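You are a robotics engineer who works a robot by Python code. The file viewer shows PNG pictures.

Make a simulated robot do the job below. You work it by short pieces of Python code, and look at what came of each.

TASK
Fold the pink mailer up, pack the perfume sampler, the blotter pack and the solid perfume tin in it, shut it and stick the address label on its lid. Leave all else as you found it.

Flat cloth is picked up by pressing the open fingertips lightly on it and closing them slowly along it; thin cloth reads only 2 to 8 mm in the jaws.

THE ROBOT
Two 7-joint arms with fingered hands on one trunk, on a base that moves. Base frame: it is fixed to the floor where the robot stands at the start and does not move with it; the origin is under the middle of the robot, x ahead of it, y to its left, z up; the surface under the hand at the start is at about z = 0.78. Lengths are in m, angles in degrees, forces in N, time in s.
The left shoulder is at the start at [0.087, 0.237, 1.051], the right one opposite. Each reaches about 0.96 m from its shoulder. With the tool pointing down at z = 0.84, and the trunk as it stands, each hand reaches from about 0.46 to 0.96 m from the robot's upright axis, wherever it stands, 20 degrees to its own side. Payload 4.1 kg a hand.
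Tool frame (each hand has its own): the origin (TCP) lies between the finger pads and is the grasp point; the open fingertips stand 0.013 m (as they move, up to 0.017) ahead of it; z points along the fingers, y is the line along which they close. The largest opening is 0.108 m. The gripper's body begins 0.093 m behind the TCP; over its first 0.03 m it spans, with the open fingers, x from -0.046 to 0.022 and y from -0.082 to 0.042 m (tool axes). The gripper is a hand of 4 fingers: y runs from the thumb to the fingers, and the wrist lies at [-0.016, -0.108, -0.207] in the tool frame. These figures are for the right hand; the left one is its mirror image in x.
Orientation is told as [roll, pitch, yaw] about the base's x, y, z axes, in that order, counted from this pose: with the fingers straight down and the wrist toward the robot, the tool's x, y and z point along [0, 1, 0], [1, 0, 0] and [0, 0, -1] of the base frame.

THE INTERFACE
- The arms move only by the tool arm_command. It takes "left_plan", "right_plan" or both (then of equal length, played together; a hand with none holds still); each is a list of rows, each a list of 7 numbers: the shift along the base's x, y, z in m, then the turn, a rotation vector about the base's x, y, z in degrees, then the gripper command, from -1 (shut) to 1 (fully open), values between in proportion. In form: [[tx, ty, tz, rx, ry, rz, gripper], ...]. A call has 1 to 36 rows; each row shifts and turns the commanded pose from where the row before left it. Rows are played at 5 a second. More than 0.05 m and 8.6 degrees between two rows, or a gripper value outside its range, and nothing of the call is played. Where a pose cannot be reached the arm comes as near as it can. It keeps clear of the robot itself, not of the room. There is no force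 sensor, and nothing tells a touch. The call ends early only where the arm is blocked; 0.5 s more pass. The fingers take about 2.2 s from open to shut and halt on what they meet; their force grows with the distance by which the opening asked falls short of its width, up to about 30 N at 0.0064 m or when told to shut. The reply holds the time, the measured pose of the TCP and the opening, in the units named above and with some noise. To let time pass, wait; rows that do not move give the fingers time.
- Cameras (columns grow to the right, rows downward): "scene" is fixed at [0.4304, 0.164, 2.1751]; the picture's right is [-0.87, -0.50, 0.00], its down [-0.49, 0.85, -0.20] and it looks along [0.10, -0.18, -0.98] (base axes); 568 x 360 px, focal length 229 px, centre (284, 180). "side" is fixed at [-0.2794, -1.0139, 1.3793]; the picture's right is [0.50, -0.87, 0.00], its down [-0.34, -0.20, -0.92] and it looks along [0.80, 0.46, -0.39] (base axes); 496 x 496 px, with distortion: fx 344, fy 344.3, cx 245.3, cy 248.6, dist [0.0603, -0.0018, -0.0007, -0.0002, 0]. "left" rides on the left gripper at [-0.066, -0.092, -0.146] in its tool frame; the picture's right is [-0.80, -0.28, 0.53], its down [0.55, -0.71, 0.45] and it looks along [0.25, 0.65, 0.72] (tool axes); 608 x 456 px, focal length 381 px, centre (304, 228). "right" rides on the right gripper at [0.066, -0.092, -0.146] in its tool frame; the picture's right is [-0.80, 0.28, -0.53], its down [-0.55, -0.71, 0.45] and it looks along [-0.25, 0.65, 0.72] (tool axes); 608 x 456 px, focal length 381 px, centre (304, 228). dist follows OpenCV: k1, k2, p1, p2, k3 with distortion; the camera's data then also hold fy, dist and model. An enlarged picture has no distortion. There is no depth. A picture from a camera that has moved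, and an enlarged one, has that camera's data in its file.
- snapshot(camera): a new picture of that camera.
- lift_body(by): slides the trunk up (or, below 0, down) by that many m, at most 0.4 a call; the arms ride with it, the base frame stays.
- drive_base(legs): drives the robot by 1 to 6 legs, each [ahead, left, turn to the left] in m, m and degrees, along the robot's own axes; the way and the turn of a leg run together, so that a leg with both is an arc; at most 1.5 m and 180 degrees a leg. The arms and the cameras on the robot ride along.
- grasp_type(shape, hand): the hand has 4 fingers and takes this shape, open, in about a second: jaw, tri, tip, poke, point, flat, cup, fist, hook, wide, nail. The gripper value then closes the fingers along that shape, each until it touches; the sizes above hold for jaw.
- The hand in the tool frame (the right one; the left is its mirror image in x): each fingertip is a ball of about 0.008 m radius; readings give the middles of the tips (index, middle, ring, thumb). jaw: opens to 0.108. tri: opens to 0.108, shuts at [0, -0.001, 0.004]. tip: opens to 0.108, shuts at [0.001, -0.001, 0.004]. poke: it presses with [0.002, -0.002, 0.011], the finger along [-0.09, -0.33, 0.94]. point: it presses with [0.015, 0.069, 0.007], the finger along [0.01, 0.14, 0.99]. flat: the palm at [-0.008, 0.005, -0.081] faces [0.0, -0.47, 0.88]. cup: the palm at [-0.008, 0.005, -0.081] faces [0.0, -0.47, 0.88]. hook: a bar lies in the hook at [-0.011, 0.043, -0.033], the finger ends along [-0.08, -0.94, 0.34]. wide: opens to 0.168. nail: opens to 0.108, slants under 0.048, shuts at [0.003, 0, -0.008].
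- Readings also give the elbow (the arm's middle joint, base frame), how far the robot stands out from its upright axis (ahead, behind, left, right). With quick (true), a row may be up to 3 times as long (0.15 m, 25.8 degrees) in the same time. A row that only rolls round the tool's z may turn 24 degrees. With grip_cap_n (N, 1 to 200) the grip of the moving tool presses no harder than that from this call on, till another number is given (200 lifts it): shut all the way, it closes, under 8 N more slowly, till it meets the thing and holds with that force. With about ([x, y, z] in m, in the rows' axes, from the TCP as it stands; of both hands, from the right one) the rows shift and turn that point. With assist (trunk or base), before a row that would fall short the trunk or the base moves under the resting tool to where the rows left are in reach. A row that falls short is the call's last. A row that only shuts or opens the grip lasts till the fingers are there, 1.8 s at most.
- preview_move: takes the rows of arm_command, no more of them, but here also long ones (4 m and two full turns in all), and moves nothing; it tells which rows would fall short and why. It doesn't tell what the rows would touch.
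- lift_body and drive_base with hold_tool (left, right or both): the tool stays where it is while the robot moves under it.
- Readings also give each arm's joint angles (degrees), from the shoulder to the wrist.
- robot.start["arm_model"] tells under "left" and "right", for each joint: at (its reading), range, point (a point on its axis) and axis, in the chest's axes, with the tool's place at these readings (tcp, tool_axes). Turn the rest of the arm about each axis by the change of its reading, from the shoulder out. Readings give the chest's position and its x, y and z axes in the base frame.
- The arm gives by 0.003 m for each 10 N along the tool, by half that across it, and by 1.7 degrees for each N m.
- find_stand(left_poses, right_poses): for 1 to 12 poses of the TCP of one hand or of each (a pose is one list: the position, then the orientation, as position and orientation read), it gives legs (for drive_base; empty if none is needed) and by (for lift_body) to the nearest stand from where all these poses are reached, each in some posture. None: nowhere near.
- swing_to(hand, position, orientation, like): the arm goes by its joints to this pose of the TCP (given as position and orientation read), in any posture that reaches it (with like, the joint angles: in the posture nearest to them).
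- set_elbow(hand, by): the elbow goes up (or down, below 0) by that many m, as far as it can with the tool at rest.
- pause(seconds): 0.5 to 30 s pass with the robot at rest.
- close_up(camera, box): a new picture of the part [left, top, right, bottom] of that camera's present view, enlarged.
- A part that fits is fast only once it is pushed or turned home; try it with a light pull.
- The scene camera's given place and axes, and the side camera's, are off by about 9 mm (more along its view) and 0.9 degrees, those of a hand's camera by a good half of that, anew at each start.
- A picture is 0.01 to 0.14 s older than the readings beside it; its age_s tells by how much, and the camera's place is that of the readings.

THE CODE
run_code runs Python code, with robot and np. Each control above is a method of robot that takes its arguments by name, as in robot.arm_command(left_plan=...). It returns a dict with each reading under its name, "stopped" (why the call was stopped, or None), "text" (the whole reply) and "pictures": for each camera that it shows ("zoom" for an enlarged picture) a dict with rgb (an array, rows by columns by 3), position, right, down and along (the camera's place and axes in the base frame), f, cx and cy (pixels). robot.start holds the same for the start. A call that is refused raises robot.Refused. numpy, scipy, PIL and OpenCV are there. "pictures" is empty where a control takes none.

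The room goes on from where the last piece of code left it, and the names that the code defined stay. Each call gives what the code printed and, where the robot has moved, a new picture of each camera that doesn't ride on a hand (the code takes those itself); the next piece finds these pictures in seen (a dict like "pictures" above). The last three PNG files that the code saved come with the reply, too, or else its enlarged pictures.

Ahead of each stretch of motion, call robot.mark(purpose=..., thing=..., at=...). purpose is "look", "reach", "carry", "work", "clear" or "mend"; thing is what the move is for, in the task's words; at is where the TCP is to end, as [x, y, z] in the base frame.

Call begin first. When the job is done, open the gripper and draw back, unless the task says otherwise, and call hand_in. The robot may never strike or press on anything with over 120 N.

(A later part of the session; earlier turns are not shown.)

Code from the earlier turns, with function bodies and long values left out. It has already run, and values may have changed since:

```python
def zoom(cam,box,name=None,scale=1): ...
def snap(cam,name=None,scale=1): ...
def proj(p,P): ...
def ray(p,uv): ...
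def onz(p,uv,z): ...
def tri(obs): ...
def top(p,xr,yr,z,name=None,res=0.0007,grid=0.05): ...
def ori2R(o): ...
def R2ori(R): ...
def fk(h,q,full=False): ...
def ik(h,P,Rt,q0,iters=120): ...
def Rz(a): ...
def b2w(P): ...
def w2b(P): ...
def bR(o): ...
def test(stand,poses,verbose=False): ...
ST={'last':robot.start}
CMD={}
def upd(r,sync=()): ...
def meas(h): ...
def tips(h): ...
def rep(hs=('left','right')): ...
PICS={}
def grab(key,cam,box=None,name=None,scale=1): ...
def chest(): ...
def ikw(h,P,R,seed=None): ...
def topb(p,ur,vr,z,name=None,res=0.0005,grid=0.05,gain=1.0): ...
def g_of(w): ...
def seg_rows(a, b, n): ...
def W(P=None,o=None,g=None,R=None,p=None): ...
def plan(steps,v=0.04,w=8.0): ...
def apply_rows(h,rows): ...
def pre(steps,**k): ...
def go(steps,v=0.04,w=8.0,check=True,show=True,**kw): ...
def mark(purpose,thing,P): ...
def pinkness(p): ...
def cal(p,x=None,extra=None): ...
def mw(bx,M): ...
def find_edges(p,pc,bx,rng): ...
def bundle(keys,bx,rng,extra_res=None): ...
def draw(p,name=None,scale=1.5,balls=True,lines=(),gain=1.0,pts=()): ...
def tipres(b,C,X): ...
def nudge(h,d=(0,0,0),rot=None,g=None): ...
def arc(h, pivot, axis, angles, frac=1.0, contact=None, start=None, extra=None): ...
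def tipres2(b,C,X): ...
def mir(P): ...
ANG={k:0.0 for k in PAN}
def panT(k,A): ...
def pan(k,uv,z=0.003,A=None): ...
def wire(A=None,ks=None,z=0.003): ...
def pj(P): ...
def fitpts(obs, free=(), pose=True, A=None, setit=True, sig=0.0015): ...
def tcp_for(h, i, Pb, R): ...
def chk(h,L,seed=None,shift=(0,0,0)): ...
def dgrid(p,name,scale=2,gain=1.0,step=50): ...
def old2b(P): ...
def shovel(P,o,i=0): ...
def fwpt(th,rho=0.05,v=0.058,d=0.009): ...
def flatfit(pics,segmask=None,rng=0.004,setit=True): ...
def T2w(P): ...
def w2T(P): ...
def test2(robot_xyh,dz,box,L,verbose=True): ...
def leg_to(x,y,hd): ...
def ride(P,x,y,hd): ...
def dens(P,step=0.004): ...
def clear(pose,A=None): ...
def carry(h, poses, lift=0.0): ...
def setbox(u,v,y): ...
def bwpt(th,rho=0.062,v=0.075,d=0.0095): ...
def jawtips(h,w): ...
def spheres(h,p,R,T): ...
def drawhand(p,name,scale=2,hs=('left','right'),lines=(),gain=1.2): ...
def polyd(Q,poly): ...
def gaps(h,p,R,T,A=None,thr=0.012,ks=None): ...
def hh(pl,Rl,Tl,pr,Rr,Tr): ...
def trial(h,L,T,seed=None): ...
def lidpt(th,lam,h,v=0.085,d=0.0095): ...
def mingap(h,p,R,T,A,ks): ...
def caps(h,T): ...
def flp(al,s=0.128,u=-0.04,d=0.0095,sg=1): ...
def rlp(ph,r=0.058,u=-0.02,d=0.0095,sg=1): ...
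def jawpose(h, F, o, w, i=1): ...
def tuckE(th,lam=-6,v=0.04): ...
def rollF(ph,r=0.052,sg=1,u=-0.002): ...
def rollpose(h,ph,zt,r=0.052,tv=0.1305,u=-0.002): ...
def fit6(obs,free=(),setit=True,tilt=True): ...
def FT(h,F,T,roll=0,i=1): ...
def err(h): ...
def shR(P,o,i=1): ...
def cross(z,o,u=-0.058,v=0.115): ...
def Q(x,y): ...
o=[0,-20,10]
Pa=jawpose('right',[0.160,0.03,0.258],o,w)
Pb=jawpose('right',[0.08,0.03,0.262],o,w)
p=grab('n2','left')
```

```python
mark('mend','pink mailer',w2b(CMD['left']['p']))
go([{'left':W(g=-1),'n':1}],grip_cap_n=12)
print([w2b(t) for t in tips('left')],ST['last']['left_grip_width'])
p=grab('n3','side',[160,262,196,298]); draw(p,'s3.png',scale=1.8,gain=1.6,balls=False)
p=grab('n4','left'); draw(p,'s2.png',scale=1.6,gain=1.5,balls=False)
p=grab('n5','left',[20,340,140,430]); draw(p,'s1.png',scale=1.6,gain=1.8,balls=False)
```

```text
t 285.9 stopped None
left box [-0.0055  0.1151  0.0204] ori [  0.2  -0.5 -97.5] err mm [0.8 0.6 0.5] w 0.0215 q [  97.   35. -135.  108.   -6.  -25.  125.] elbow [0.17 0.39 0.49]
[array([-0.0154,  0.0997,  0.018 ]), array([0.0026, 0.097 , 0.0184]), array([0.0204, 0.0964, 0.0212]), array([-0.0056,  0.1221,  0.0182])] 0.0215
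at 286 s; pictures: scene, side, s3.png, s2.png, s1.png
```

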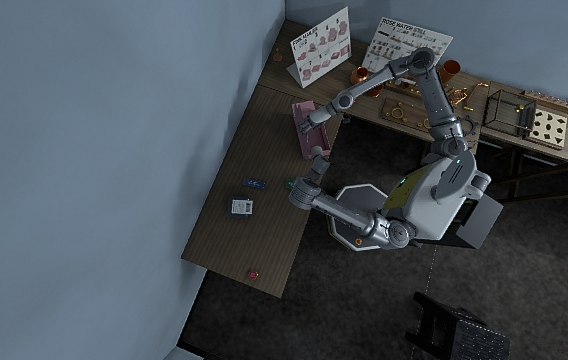

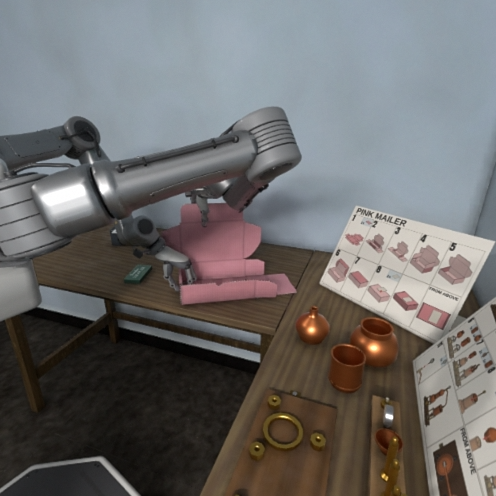

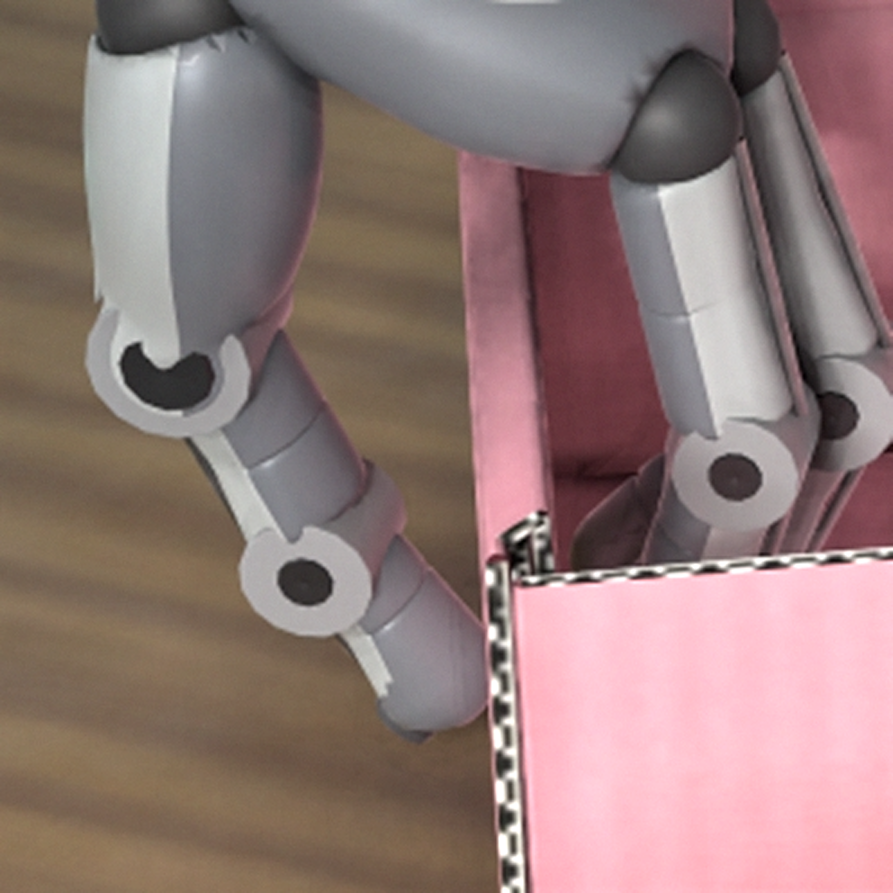

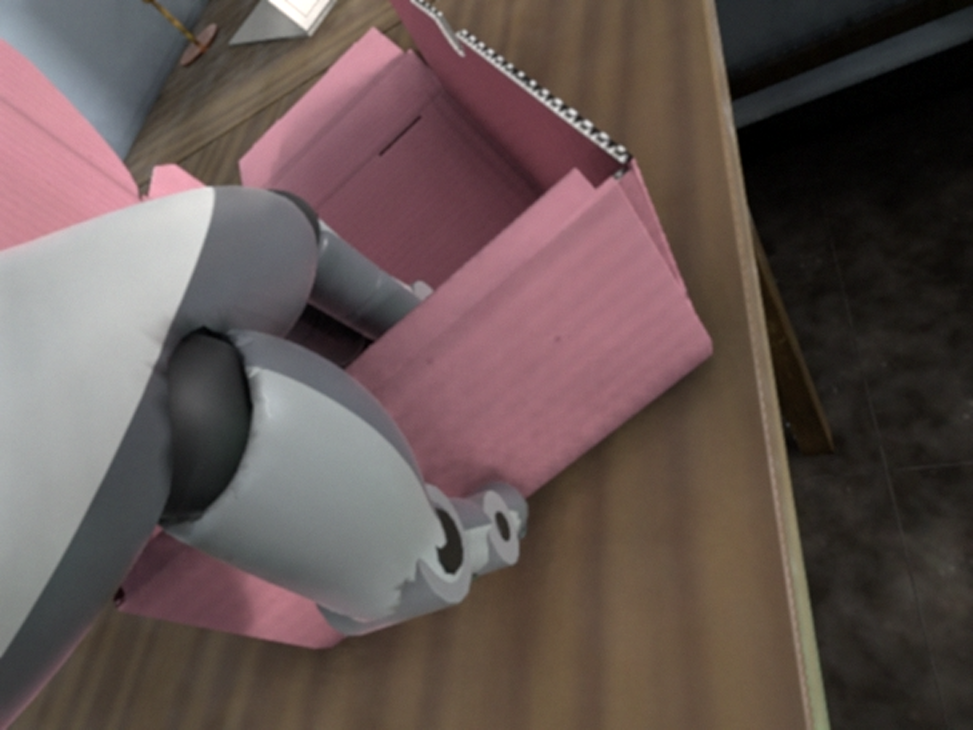

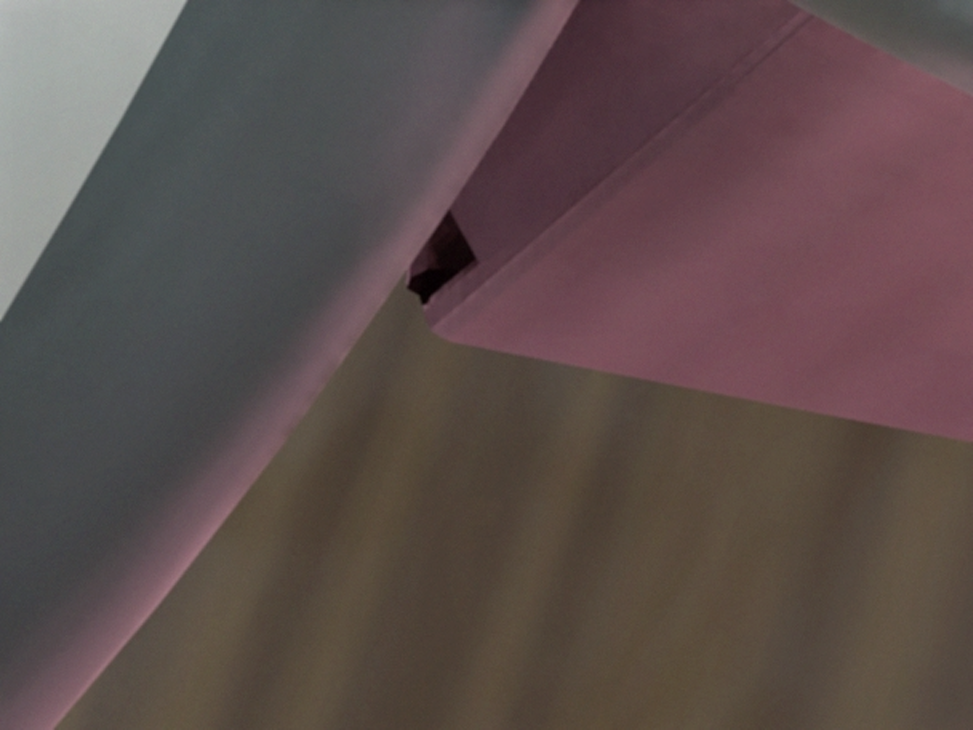

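```python
mark('mend','pink mailer',[-0.13,0.075,0.065])
go([{'right':W(Pb+[0.025,0,0.02]),'n':2},{'right':W(Pb+[0.02,0,0.058]),'n':2},{'right':W([-0.02,0.03,0.29],[0,-18,30])},{'right':W([-0.10,0.05,0.18],[6,-14,65],g=g_of(0.02))},{'right':W([-0.135,0.072,0.10],[12,-10,90])},{'right':W([-0.132,0.075,0.065]),'v':0.025}])
p=grab('o1','side',[160,200,300,320]); draw(p,'s1.png',scale=2,gain=1.2,balls=True,lines=wire({**ANG,'back':90,'lid':-4},['front','back','lid','sideL','sideR','inR','beR','feR']))
p=grab('o2','left'); draw(p,'s2.png',scale=1.6,gain=1.5,balls=True,lines=wire({**ANG,'back':90},['front','sideL','back']))
p=grab('o3','scene',[260,85,380,175]); draw(p,'s3.png',scale=2,gain=1.6,balls=False)
rep(('left',)); print([w2b(t) for t in tips('left')])
```

```text
t 290.0 stopped None
right box [-0.1314  0.0746  0.0631] ori [ 11.9 -10.2  89.8] err mm [ 0.6 -0.4 -1.9] w 0.0232 q [  80.   41. -108.   72.  -33.   79.   66.] elbow [-0.37 -0.04  0.4 ]
t 290.0 stopped None
left box [-0.0053  0.115   0.0205] ori [  0.2  -0.5 -97.5] err mm [1.  0.5 0.6] w 0.0116 q [  97.   35. -135.  108.   -6.  -25.  125.] elbow [0.17 0.39 0.49]
[array([-0.0153,  0.1021,  0.0165]), array([0.0033, 0.1012, 0.0175]), array([0.0211, 0.0969, 0.0211]), array([-0.0055,  0.1227,  0.0187])]
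at 290 s; pictures: scene, side, s1.png, s2.png, s3.png
```

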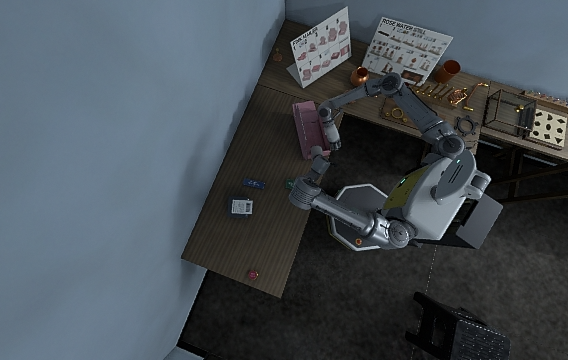

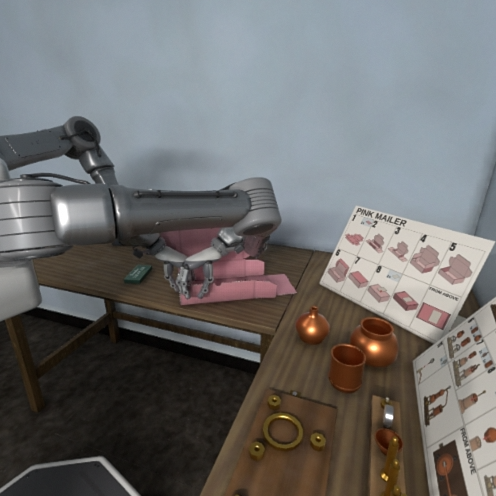

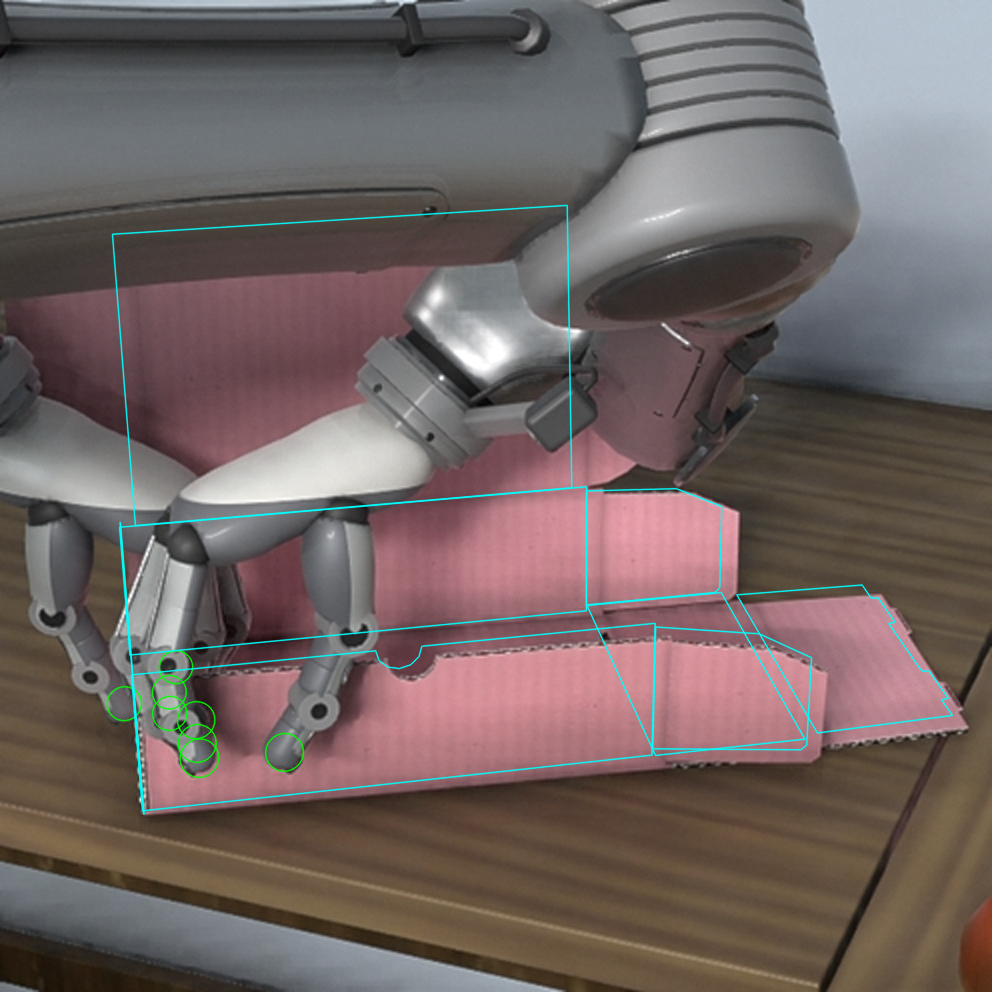

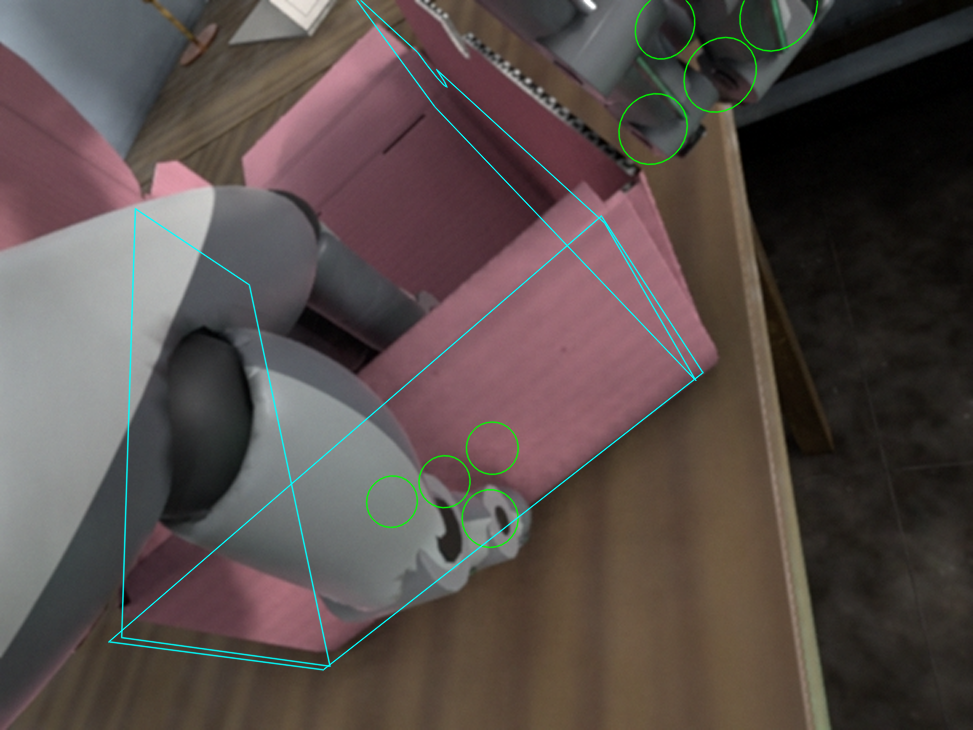

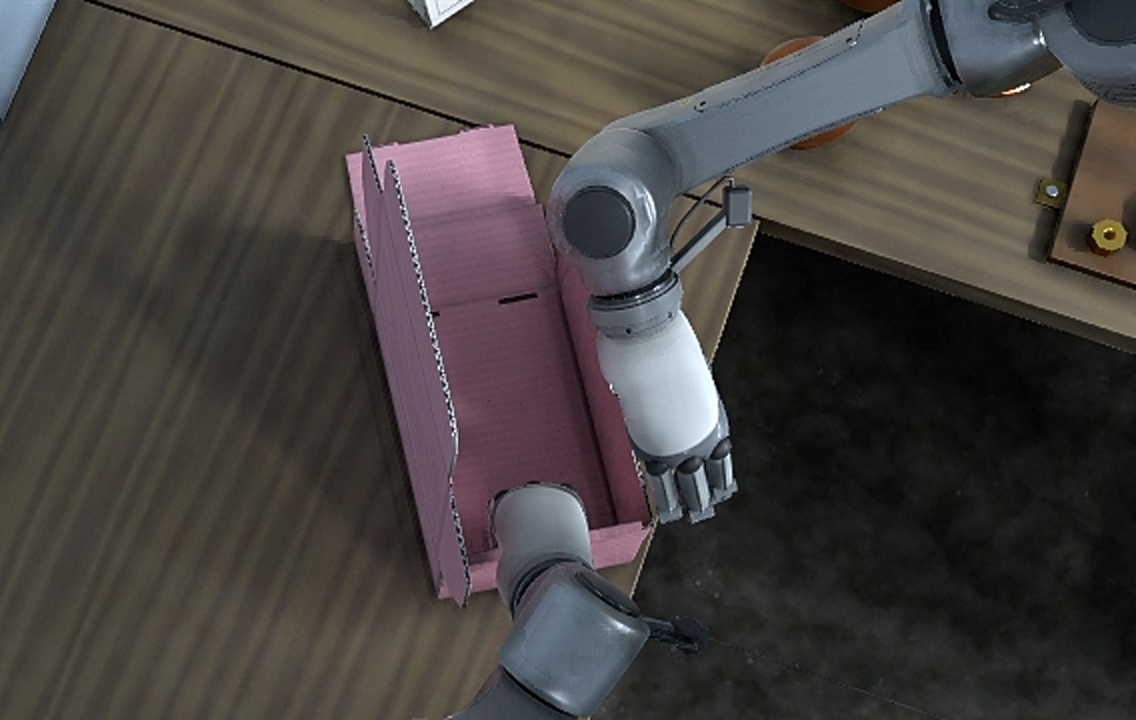

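```python
ANG.update(back=90,lid=0,tuck=0)
obs=[('o1','floor',(-0.0785,0.120),0.0,(143,813),2),('o1','front',(-0.1488,0.0105),0.0,(389,668),2),('o1','front',(-0.1488,-0.0105),0.0,(437,659),2),
('o1','inR',(0.0716,-0.2703),0.003,(880,595),2),('o1','inR',(-0.0716,-0.2703),0.003,(967,729),2),('o1','beR',(0.131,-0.1918),0.003,(738,512),2),
('o3','inR',(0.0716,-0.2703),0.003,(346,156),2),('o3','inR',(-0.0716,-0.2703),0.003,(513,125),2),('o3','floor',(-0.041,-0.1133),0.003,(518,298),2),('o3','dustR',(0.2705,-0.1732),0.0015,(366,135),2),
('o3','sideL',(0.0785,0.12),0.0,(440,598),2),('o2','sideL',(-0.0785,0.1935),0.0,(626,196),1.6),('o2','sideL',(-0.0785,0.12),0.0,(718,360),1.6),('o2','front',(-0.1488,0.119),0.0,(640,168),1.6),('o2','sideL',(0.0785,0.1935),0.0,(122,617),1.6)]
fit6(obs,('front','back','lid'),tilt=False)
draw(PICS['o2'],'s2.png',scale=1.6,gain=1.5,balls=True,lines=wire(ANG,['front','sideL','back']))
p=grab('o4','left',[340,60,460,150]); draw(p,'s1.png',scale=1.6,gain=1.8,balls=False)
rep(); print([w2b(t) for t in tips('right')])
```

```text
shift mm [-8.2 -5.1  0. ] yaw -1.20 roll 0.00 pitch 0.00 {'front': 84.8, 'back': 86.0, 'lid': 4.1} rms 1.3 max 4.7 at 0
t 290.0 stopped None
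left box [0.0004 0.1201 0.0205] ori [  0.2  -0.5 -96.3] err mm [1.  0.6 0.6] w 0.0116 q [  97.   35. -135.  108.   -6.  -25.  125.] elbow [0.17 0.39 0.49]
right box [-0.1249  0.0771  0.0631] ori [ 11.9 -10.2  91. ] err mm [ 0.6 -0.4 -1.9] w 0.0232 q [  80.   41. -108.   72.  -33.   79.   66.] elbow [-0.37 -0.04  0.4 ]
[array([-0.1339,  0.0954,  0.0641]), array([-0.1167,  0.0958,  0.0612]), array([-0.0975,  0.0954,  0.0617]), array([-0.1241,  0.0594,  0.0571])]
at 290 s; pictures: s2.png, s1.png
```

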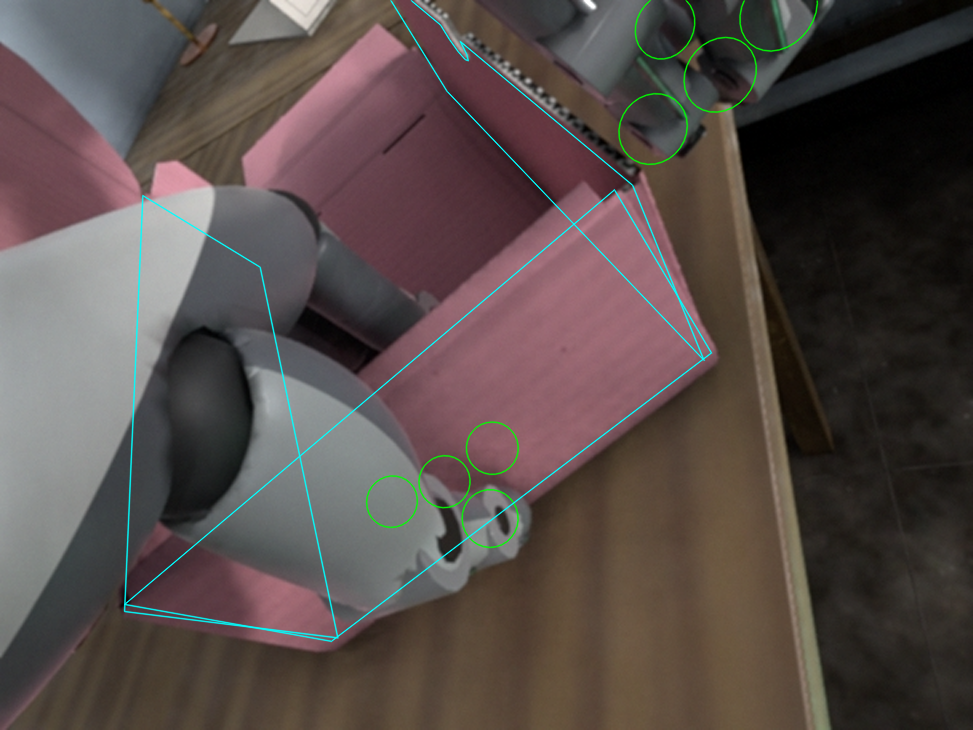

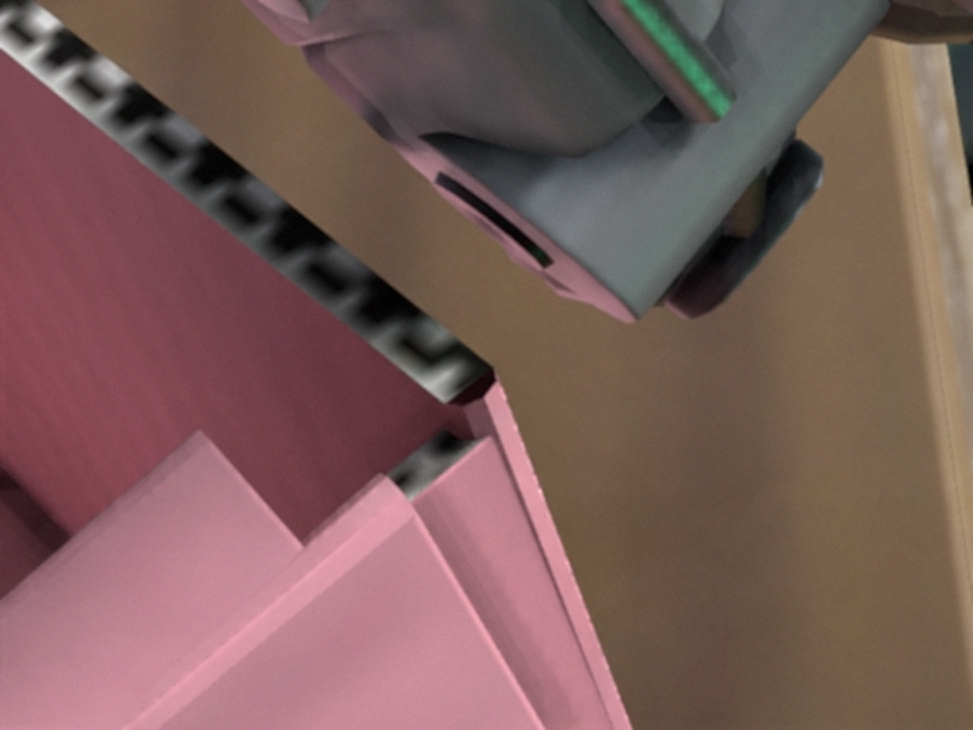

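```python
P=w2b(CMD['right']['p'])
mark('mend','pink mailer',P+[0.0135,0.006,0])
go([{'right':W(P+[0.0135,0.006,0]),'n':4}])
print([w2b(t) for t in tips('right')],err('left'))
p=grab('o5','left',[340,60,460,150]); draw(p,'s1.png',scale=1.6,gain=1.8,balls=False)
p=grab('o6','left'); draw(p,'s2.png',scale=1.6,gain=1.5,balls=True,lines=wire(ANG,['front','sideL','back']))
```

```text
t 291.3 stopped None
right box [-0.1137  0.0826  0.0656] ori [ 11.8 -10.2  91.5] err mm [-1.7 -0.8  0.6] w 0.0232 q [  80.   39. -107.   70.  -33.   80.   67.] elbow [-0.35 -0.04  0.39]
[array([-0.1229,  0.1009,  0.0665]), array([-0.1056,  0.1015,  0.0637]), array([-0.0877,  0.1015,  0.0634]), array([-0.1128,  0.065 ,  0.0596])] [1.9082 1.7556 0.9803]
at 291 s; pictures: scene, side, s1.png, s2.png
```

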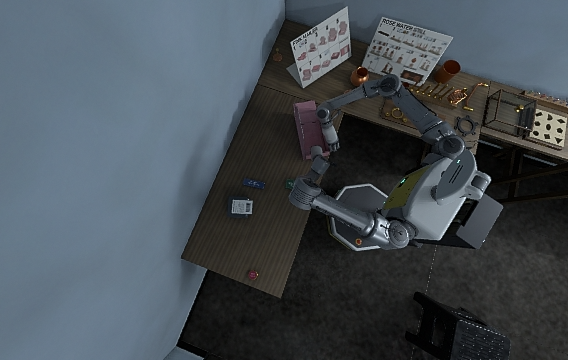

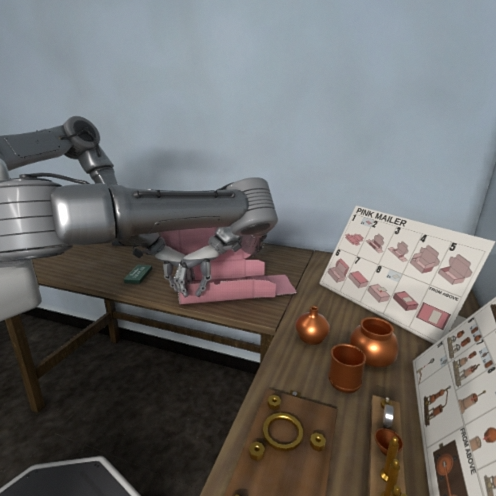

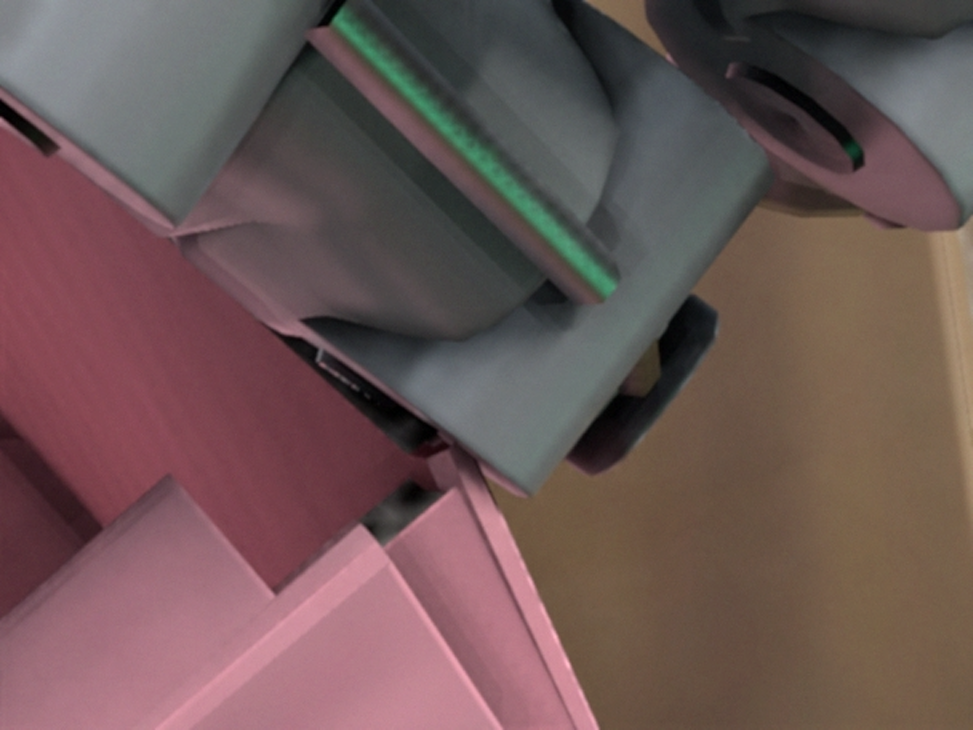

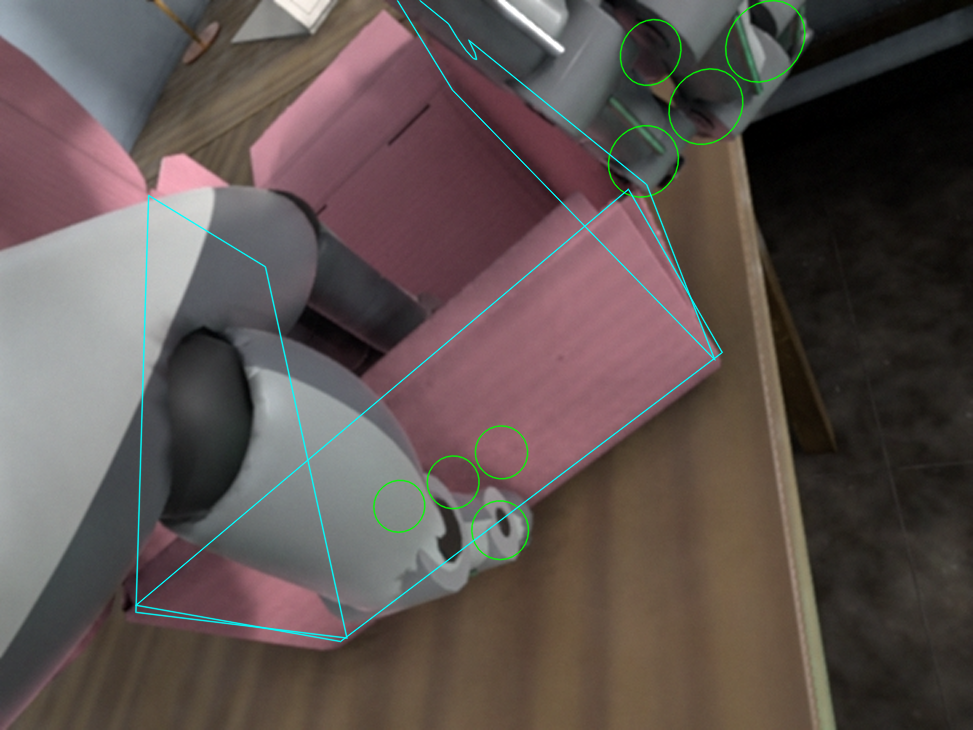

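```python
go([{'right':nudge('right',(0.0055,0,0)),'n':3}])
print([w2b(t) for t in tips('right')],err('left'),[w2b(t) for t in tips('left')])
p=grab('o7','left',[340,70,460,160]); draw(p,'s1.png',scale=1.6,gain=1.8,balls=False)
p=grab('o8','left'); draw(p,'s2.png',scale=1.6,gain=1.5,balls=True,lines=wire(ANG,['front','sideL','back']))
```

```text
t 292.4 stopped None
right box [-0.1082  0.0843  0.065 ] ori [ 11.8 -10.2  91.6] err mm [-1.7  0.9  0. ] w 0.0232 q [  80.   38. -107.   69.  -32.   80.   67.] elbow [-0.35 -0.04  0.39]
[array([-0.1174,  0.1026,  0.0659]), array([-0.1001,  0.1032,  0.0631]), array([-0.0809,  0.1037,  0.0627]), array([-0.1072,  0.0667,  0.059 ])] [2.3229 1.923  0.5803] [array([-0.0084,  0.1087,  0.0167]), array([0.0092, 0.108 , 0.019 ]), array([0.0285, 0.104 , 0.0212]), array([0.002 , 0.1308, 0.0183])]
at 292 s; pictures: scene, side, s1.png, s2.png
```

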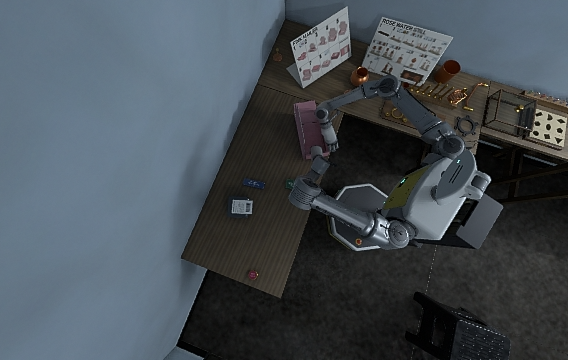

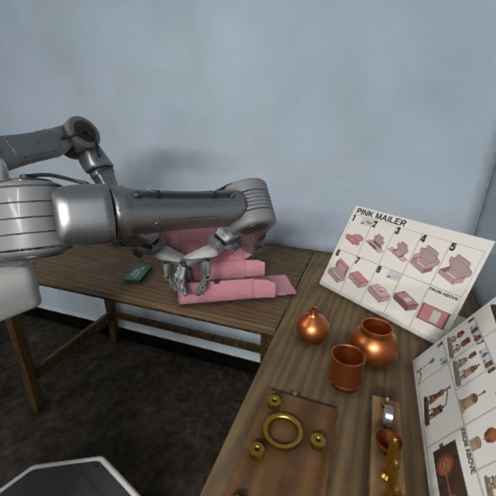

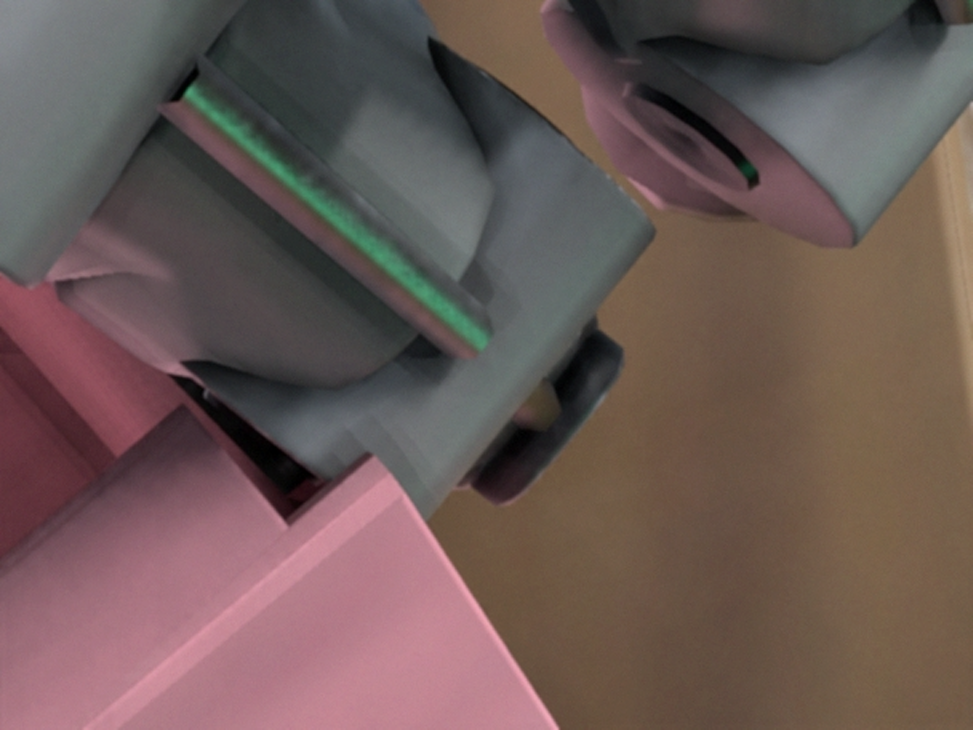

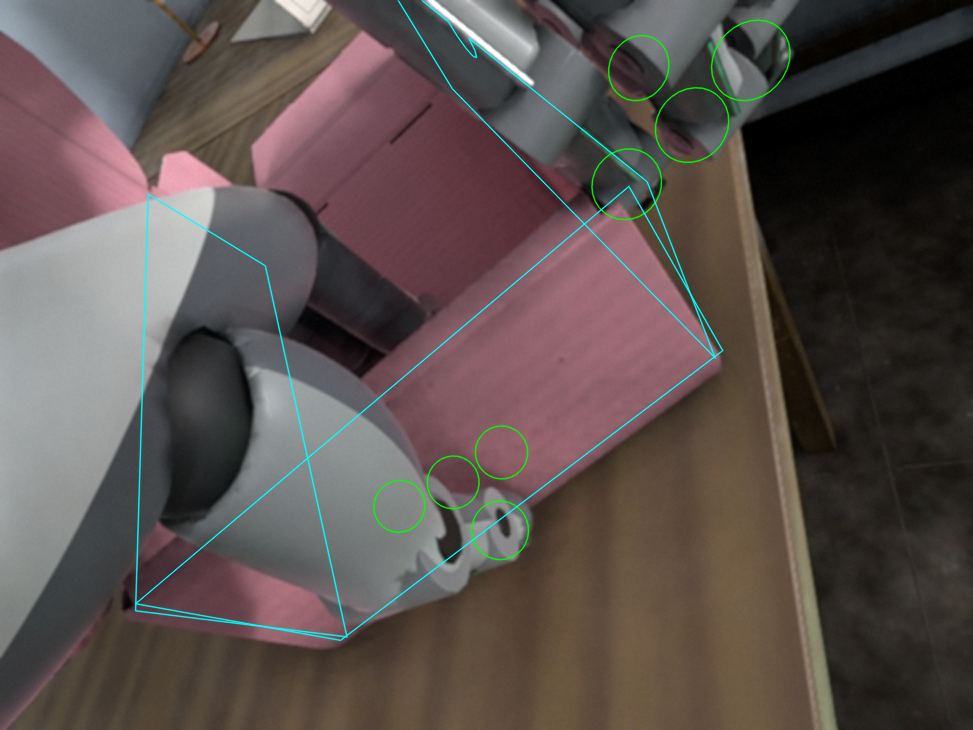

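```python
P=w2b(CMD['right']['p'])
mark('work','pink mailer',[-0.079,0.0985,0.095])
go([{'right':W(P+[-0.006,0,0.01]),'n':1},{'right':W([-0.108,0.09,0.098]),'n':2},{'right':W([-0.079,0.0985,0.097],[12,-10,90]),'n':2}])
print([w2b(t) for t in tips('right')],err('left'),[w2b(t) for t in tips('left')], hh(*meas('left'),jawtips('left',0.01),b2w([-0.079,0.0985,0.08]),bR([12,-10,90]),jawtips('right',0.02)))
p=grab('p1','left',[260,70,440,205]); draw(p,'s1.png',scale=1.6,gain=1.8,balls=False)
p=grab('p2','side',[162,268,192,298]); draw(p,'s2.png',scale=1.6,gain=1.5,balls=True)
p=grab('p3','right',[280,335,400,425]); draw(p,'s3.png',scale=1.6,gain=2.5,balls=False)
```

```text
t 293.9 stopped None
right box [-0.0786  0.0982  0.0961] ori [ 12.1 -10.2  90.1] err mm [ 0.4 -0.3 -0.9] w 0.0232 q [  83.   36. -106.   68.  -31.   80.   71.] elbow [-0.33 -0.03  0.41]
[array([-0.0874,  0.1167,  0.0971]), array([-0.0701,  0.1168,  0.0942]), array([-0.0509,  0.1169,  0.0936]), array([-0.0781,  0.0806,  0.0901])] [0.1259 0.7947 0.5803] [array([-0.0106,  0.1075,  0.0167]), array([0.0074, 0.1076, 0.0179]), array([0.0263, 0.1028, 0.0212]), array([-0.0002,  0.1297,  0.0183])] palm-f2 8
at 294 s; pictures: scene, side, s1.png, s2.png, s3.png
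```

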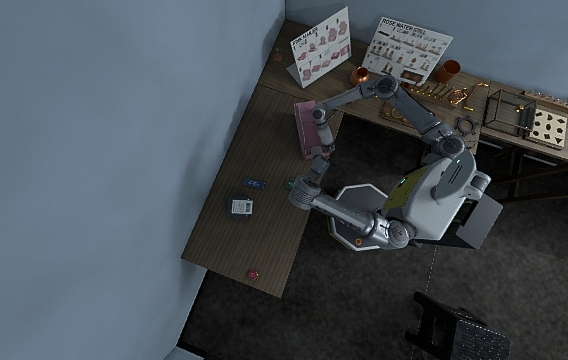

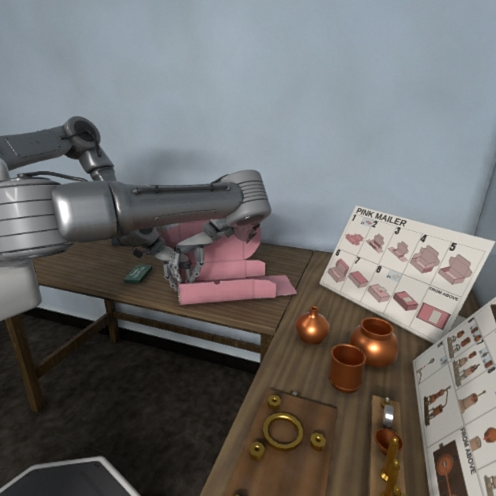

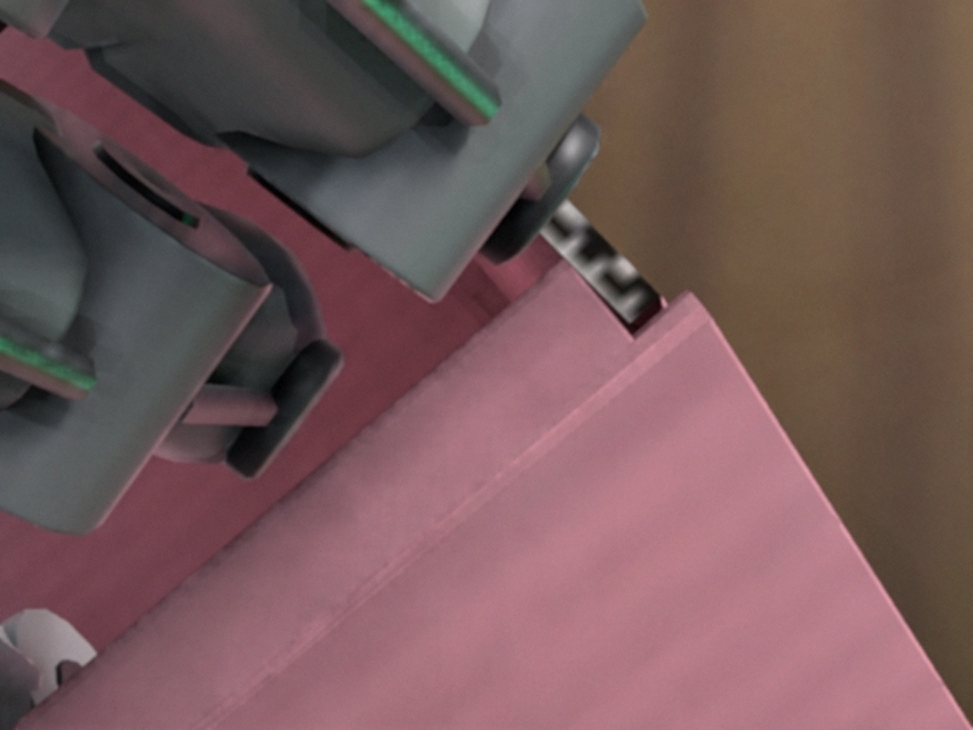

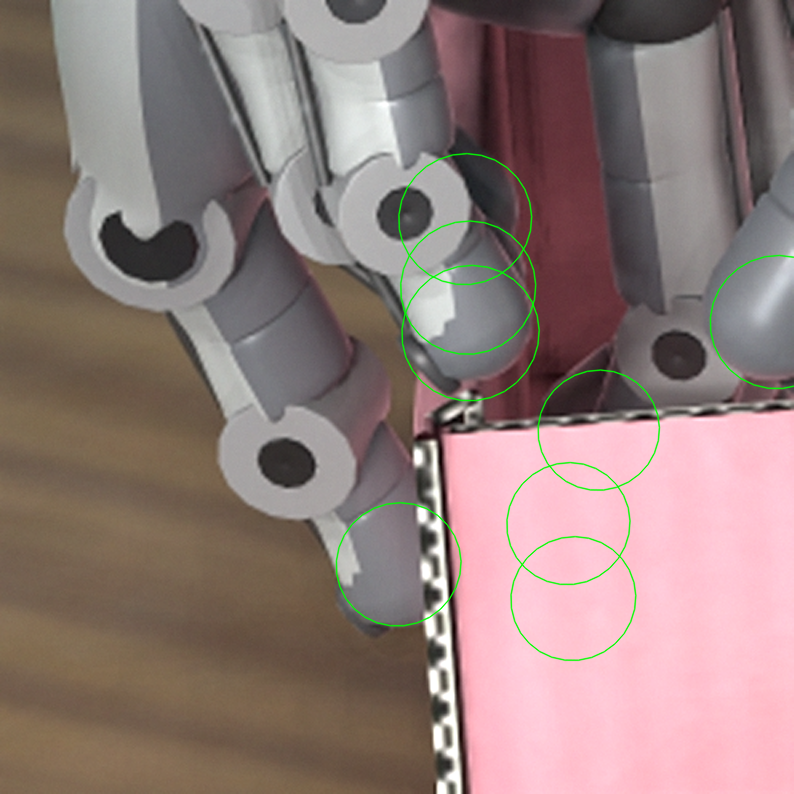

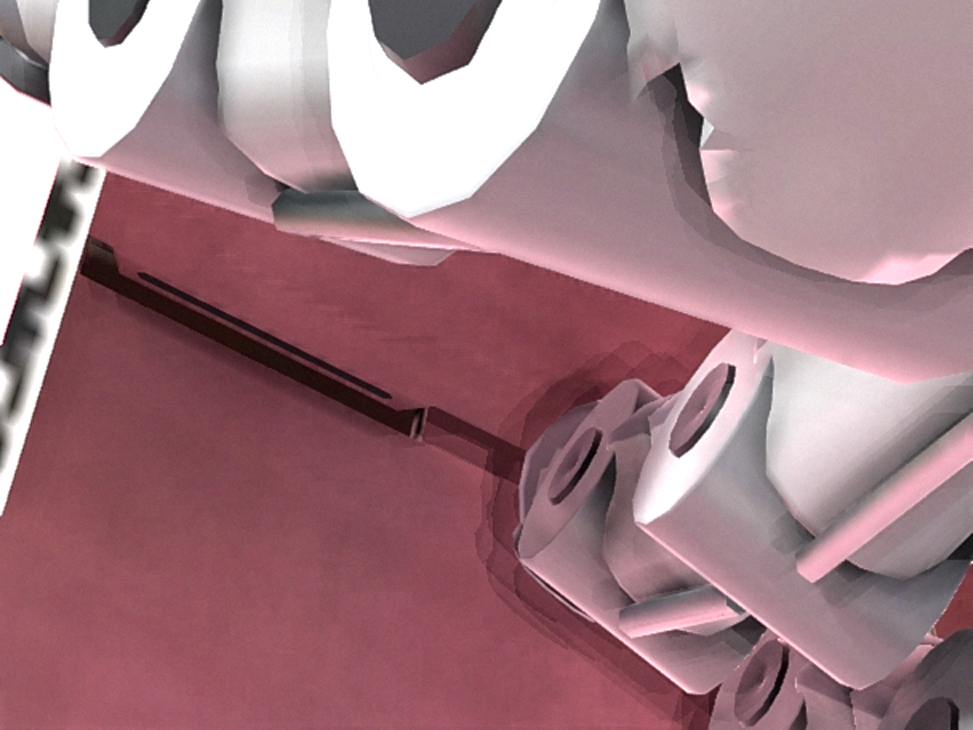

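```python
mark('work','pink mailer',[-0.079,0.098,0.080])
go([{'right':W([-0.079,0.098,0.080]),'n':4}])
print([w2b(t) for t in tips('right')],err('left'))
p=grab('q1','left',[260,70,440,205]); draw(p,'s1.png',scale=1.6,gain=1.8,balls=False)
p=grab('q2','side',[162,268,192,298]); draw(p,'s2.png',scale=1.6,gain=1.5,balls=False)
p=grab('q3','right',[280,335,400,425]); draw(p,'s3.png',scale=1.6,gain=2.5,balls=False)
```

```text
t 295.2 stopped None
right box [-0.0765  0.0975  0.0865] ori [ 11.3 -10.7  90.3] err mm [ 2.5 -0.5  6.5] w 0.0209 q [  82.   36. -106.   67.  -31.   80.   70.] elbow [-0.33 -0.03  0.4 ]
[array([-0.0848,  0.1123,  0.0884]), array([-0.068 ,  0.1139,  0.0853]), array([-0.0498,  0.1172,  0.0847]), array([-0.0766,  0.085 ,  0.0823])] [0.4432 0.2477 0.1803]
at 295 s; pictures: scene, side, s1.png, s2.png, s3.png
```

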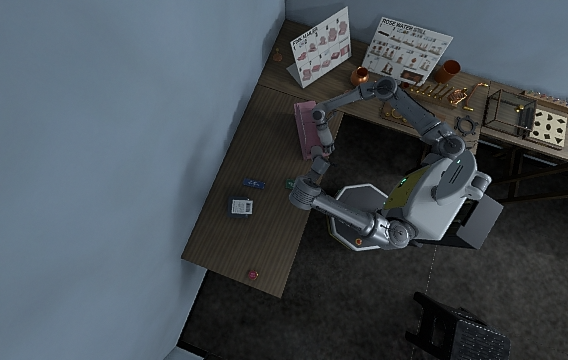

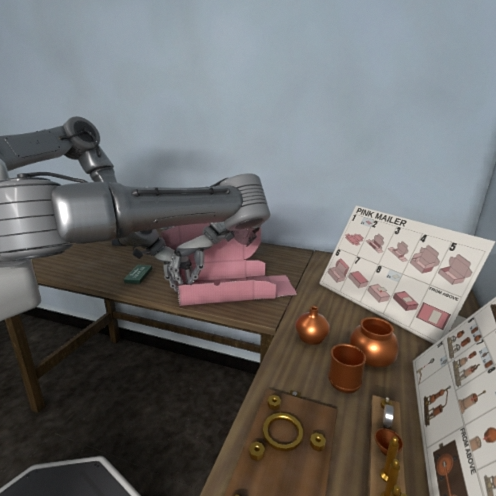

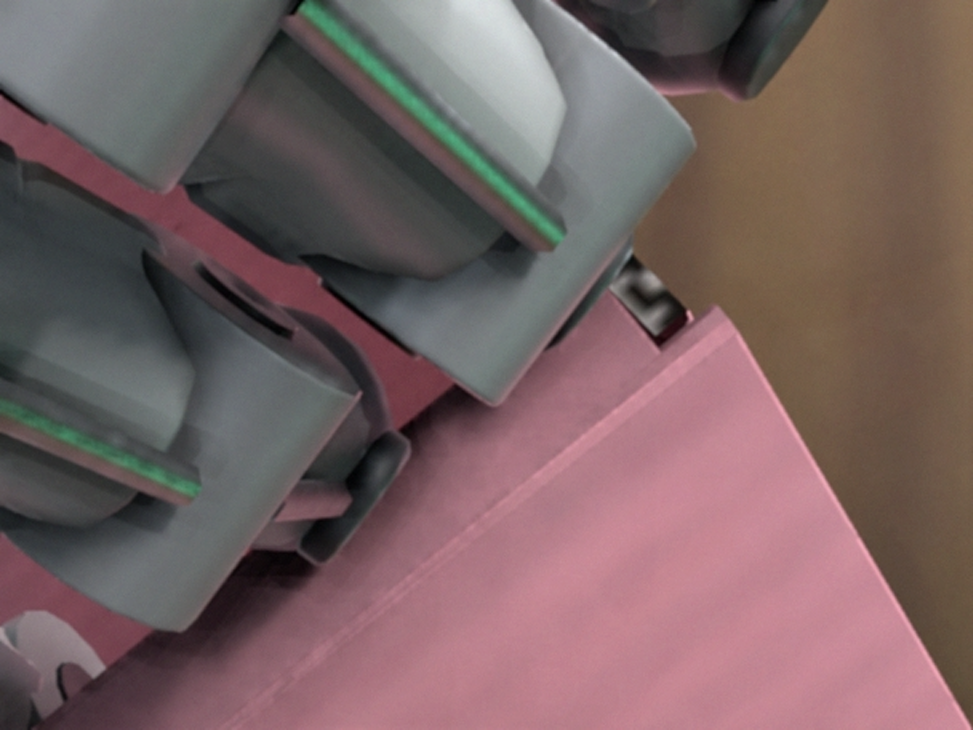

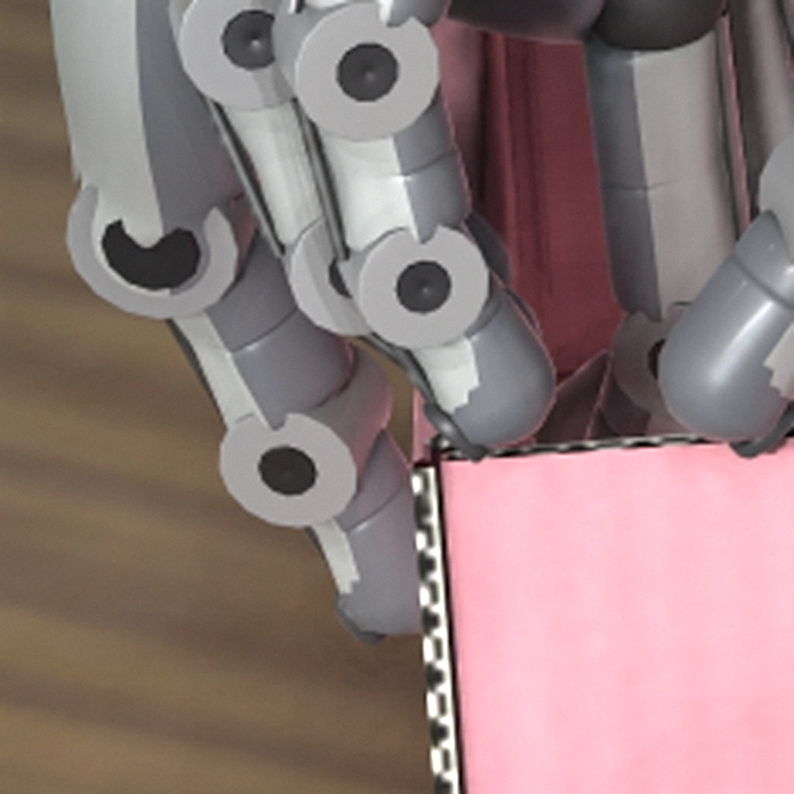

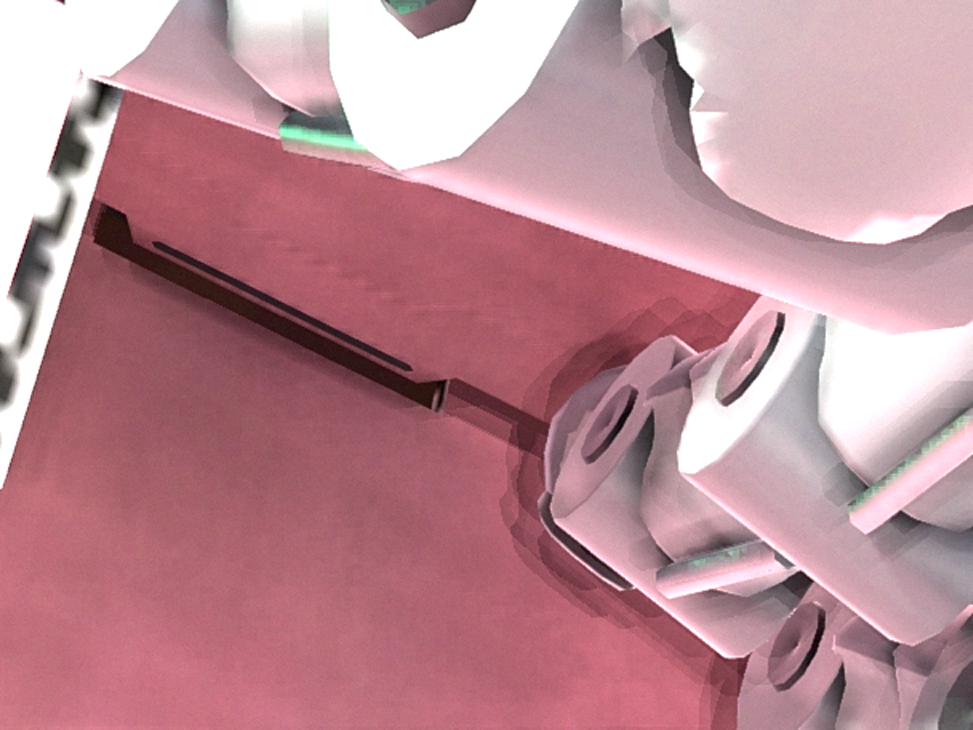

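```python
go([{'right':nudge('right',(0,-0.0005,-0.008)),'n':3}])
print([w2b(t) for t in tips('right')],err('left'))
p=grab('q4','left',[260,70,440,205]); draw(p,'s1.png',scale=1.6,gain=1.8,balls=False)
p=grab('q5','side',[162,268,192,298]); draw(p,'s2.png',scale=1.6,gain=1.5,balls=False)
p=grab('q6','right',[280,335,400,425]); draw(p,'s3.png',scale=1.6,gain=2.5,balls=False)
```

```text
t 296.3 stopped None
right box [-0.0758  0.0986  0.0859] ori [ 11.  -10.8  90.4] err mm [ 3.2  1.1 13.9] w 0.0205 q [  81.   35. -106.   66.  -30.   81.   69.] elbow [-0.33 -0.03  0.4 ]
[array([-0.085 ,  0.116 ,  0.0859]), array([-0.0667,  0.1141,  0.0837]), array([-0.049 ,  0.1183,  0.0843]), array([-0.0759,  0.0862,  0.0817])] [0.1522 0.3713 0.3803]
at 296 s; pictures: scene, side, s1.png, s2.png, s3.png
```

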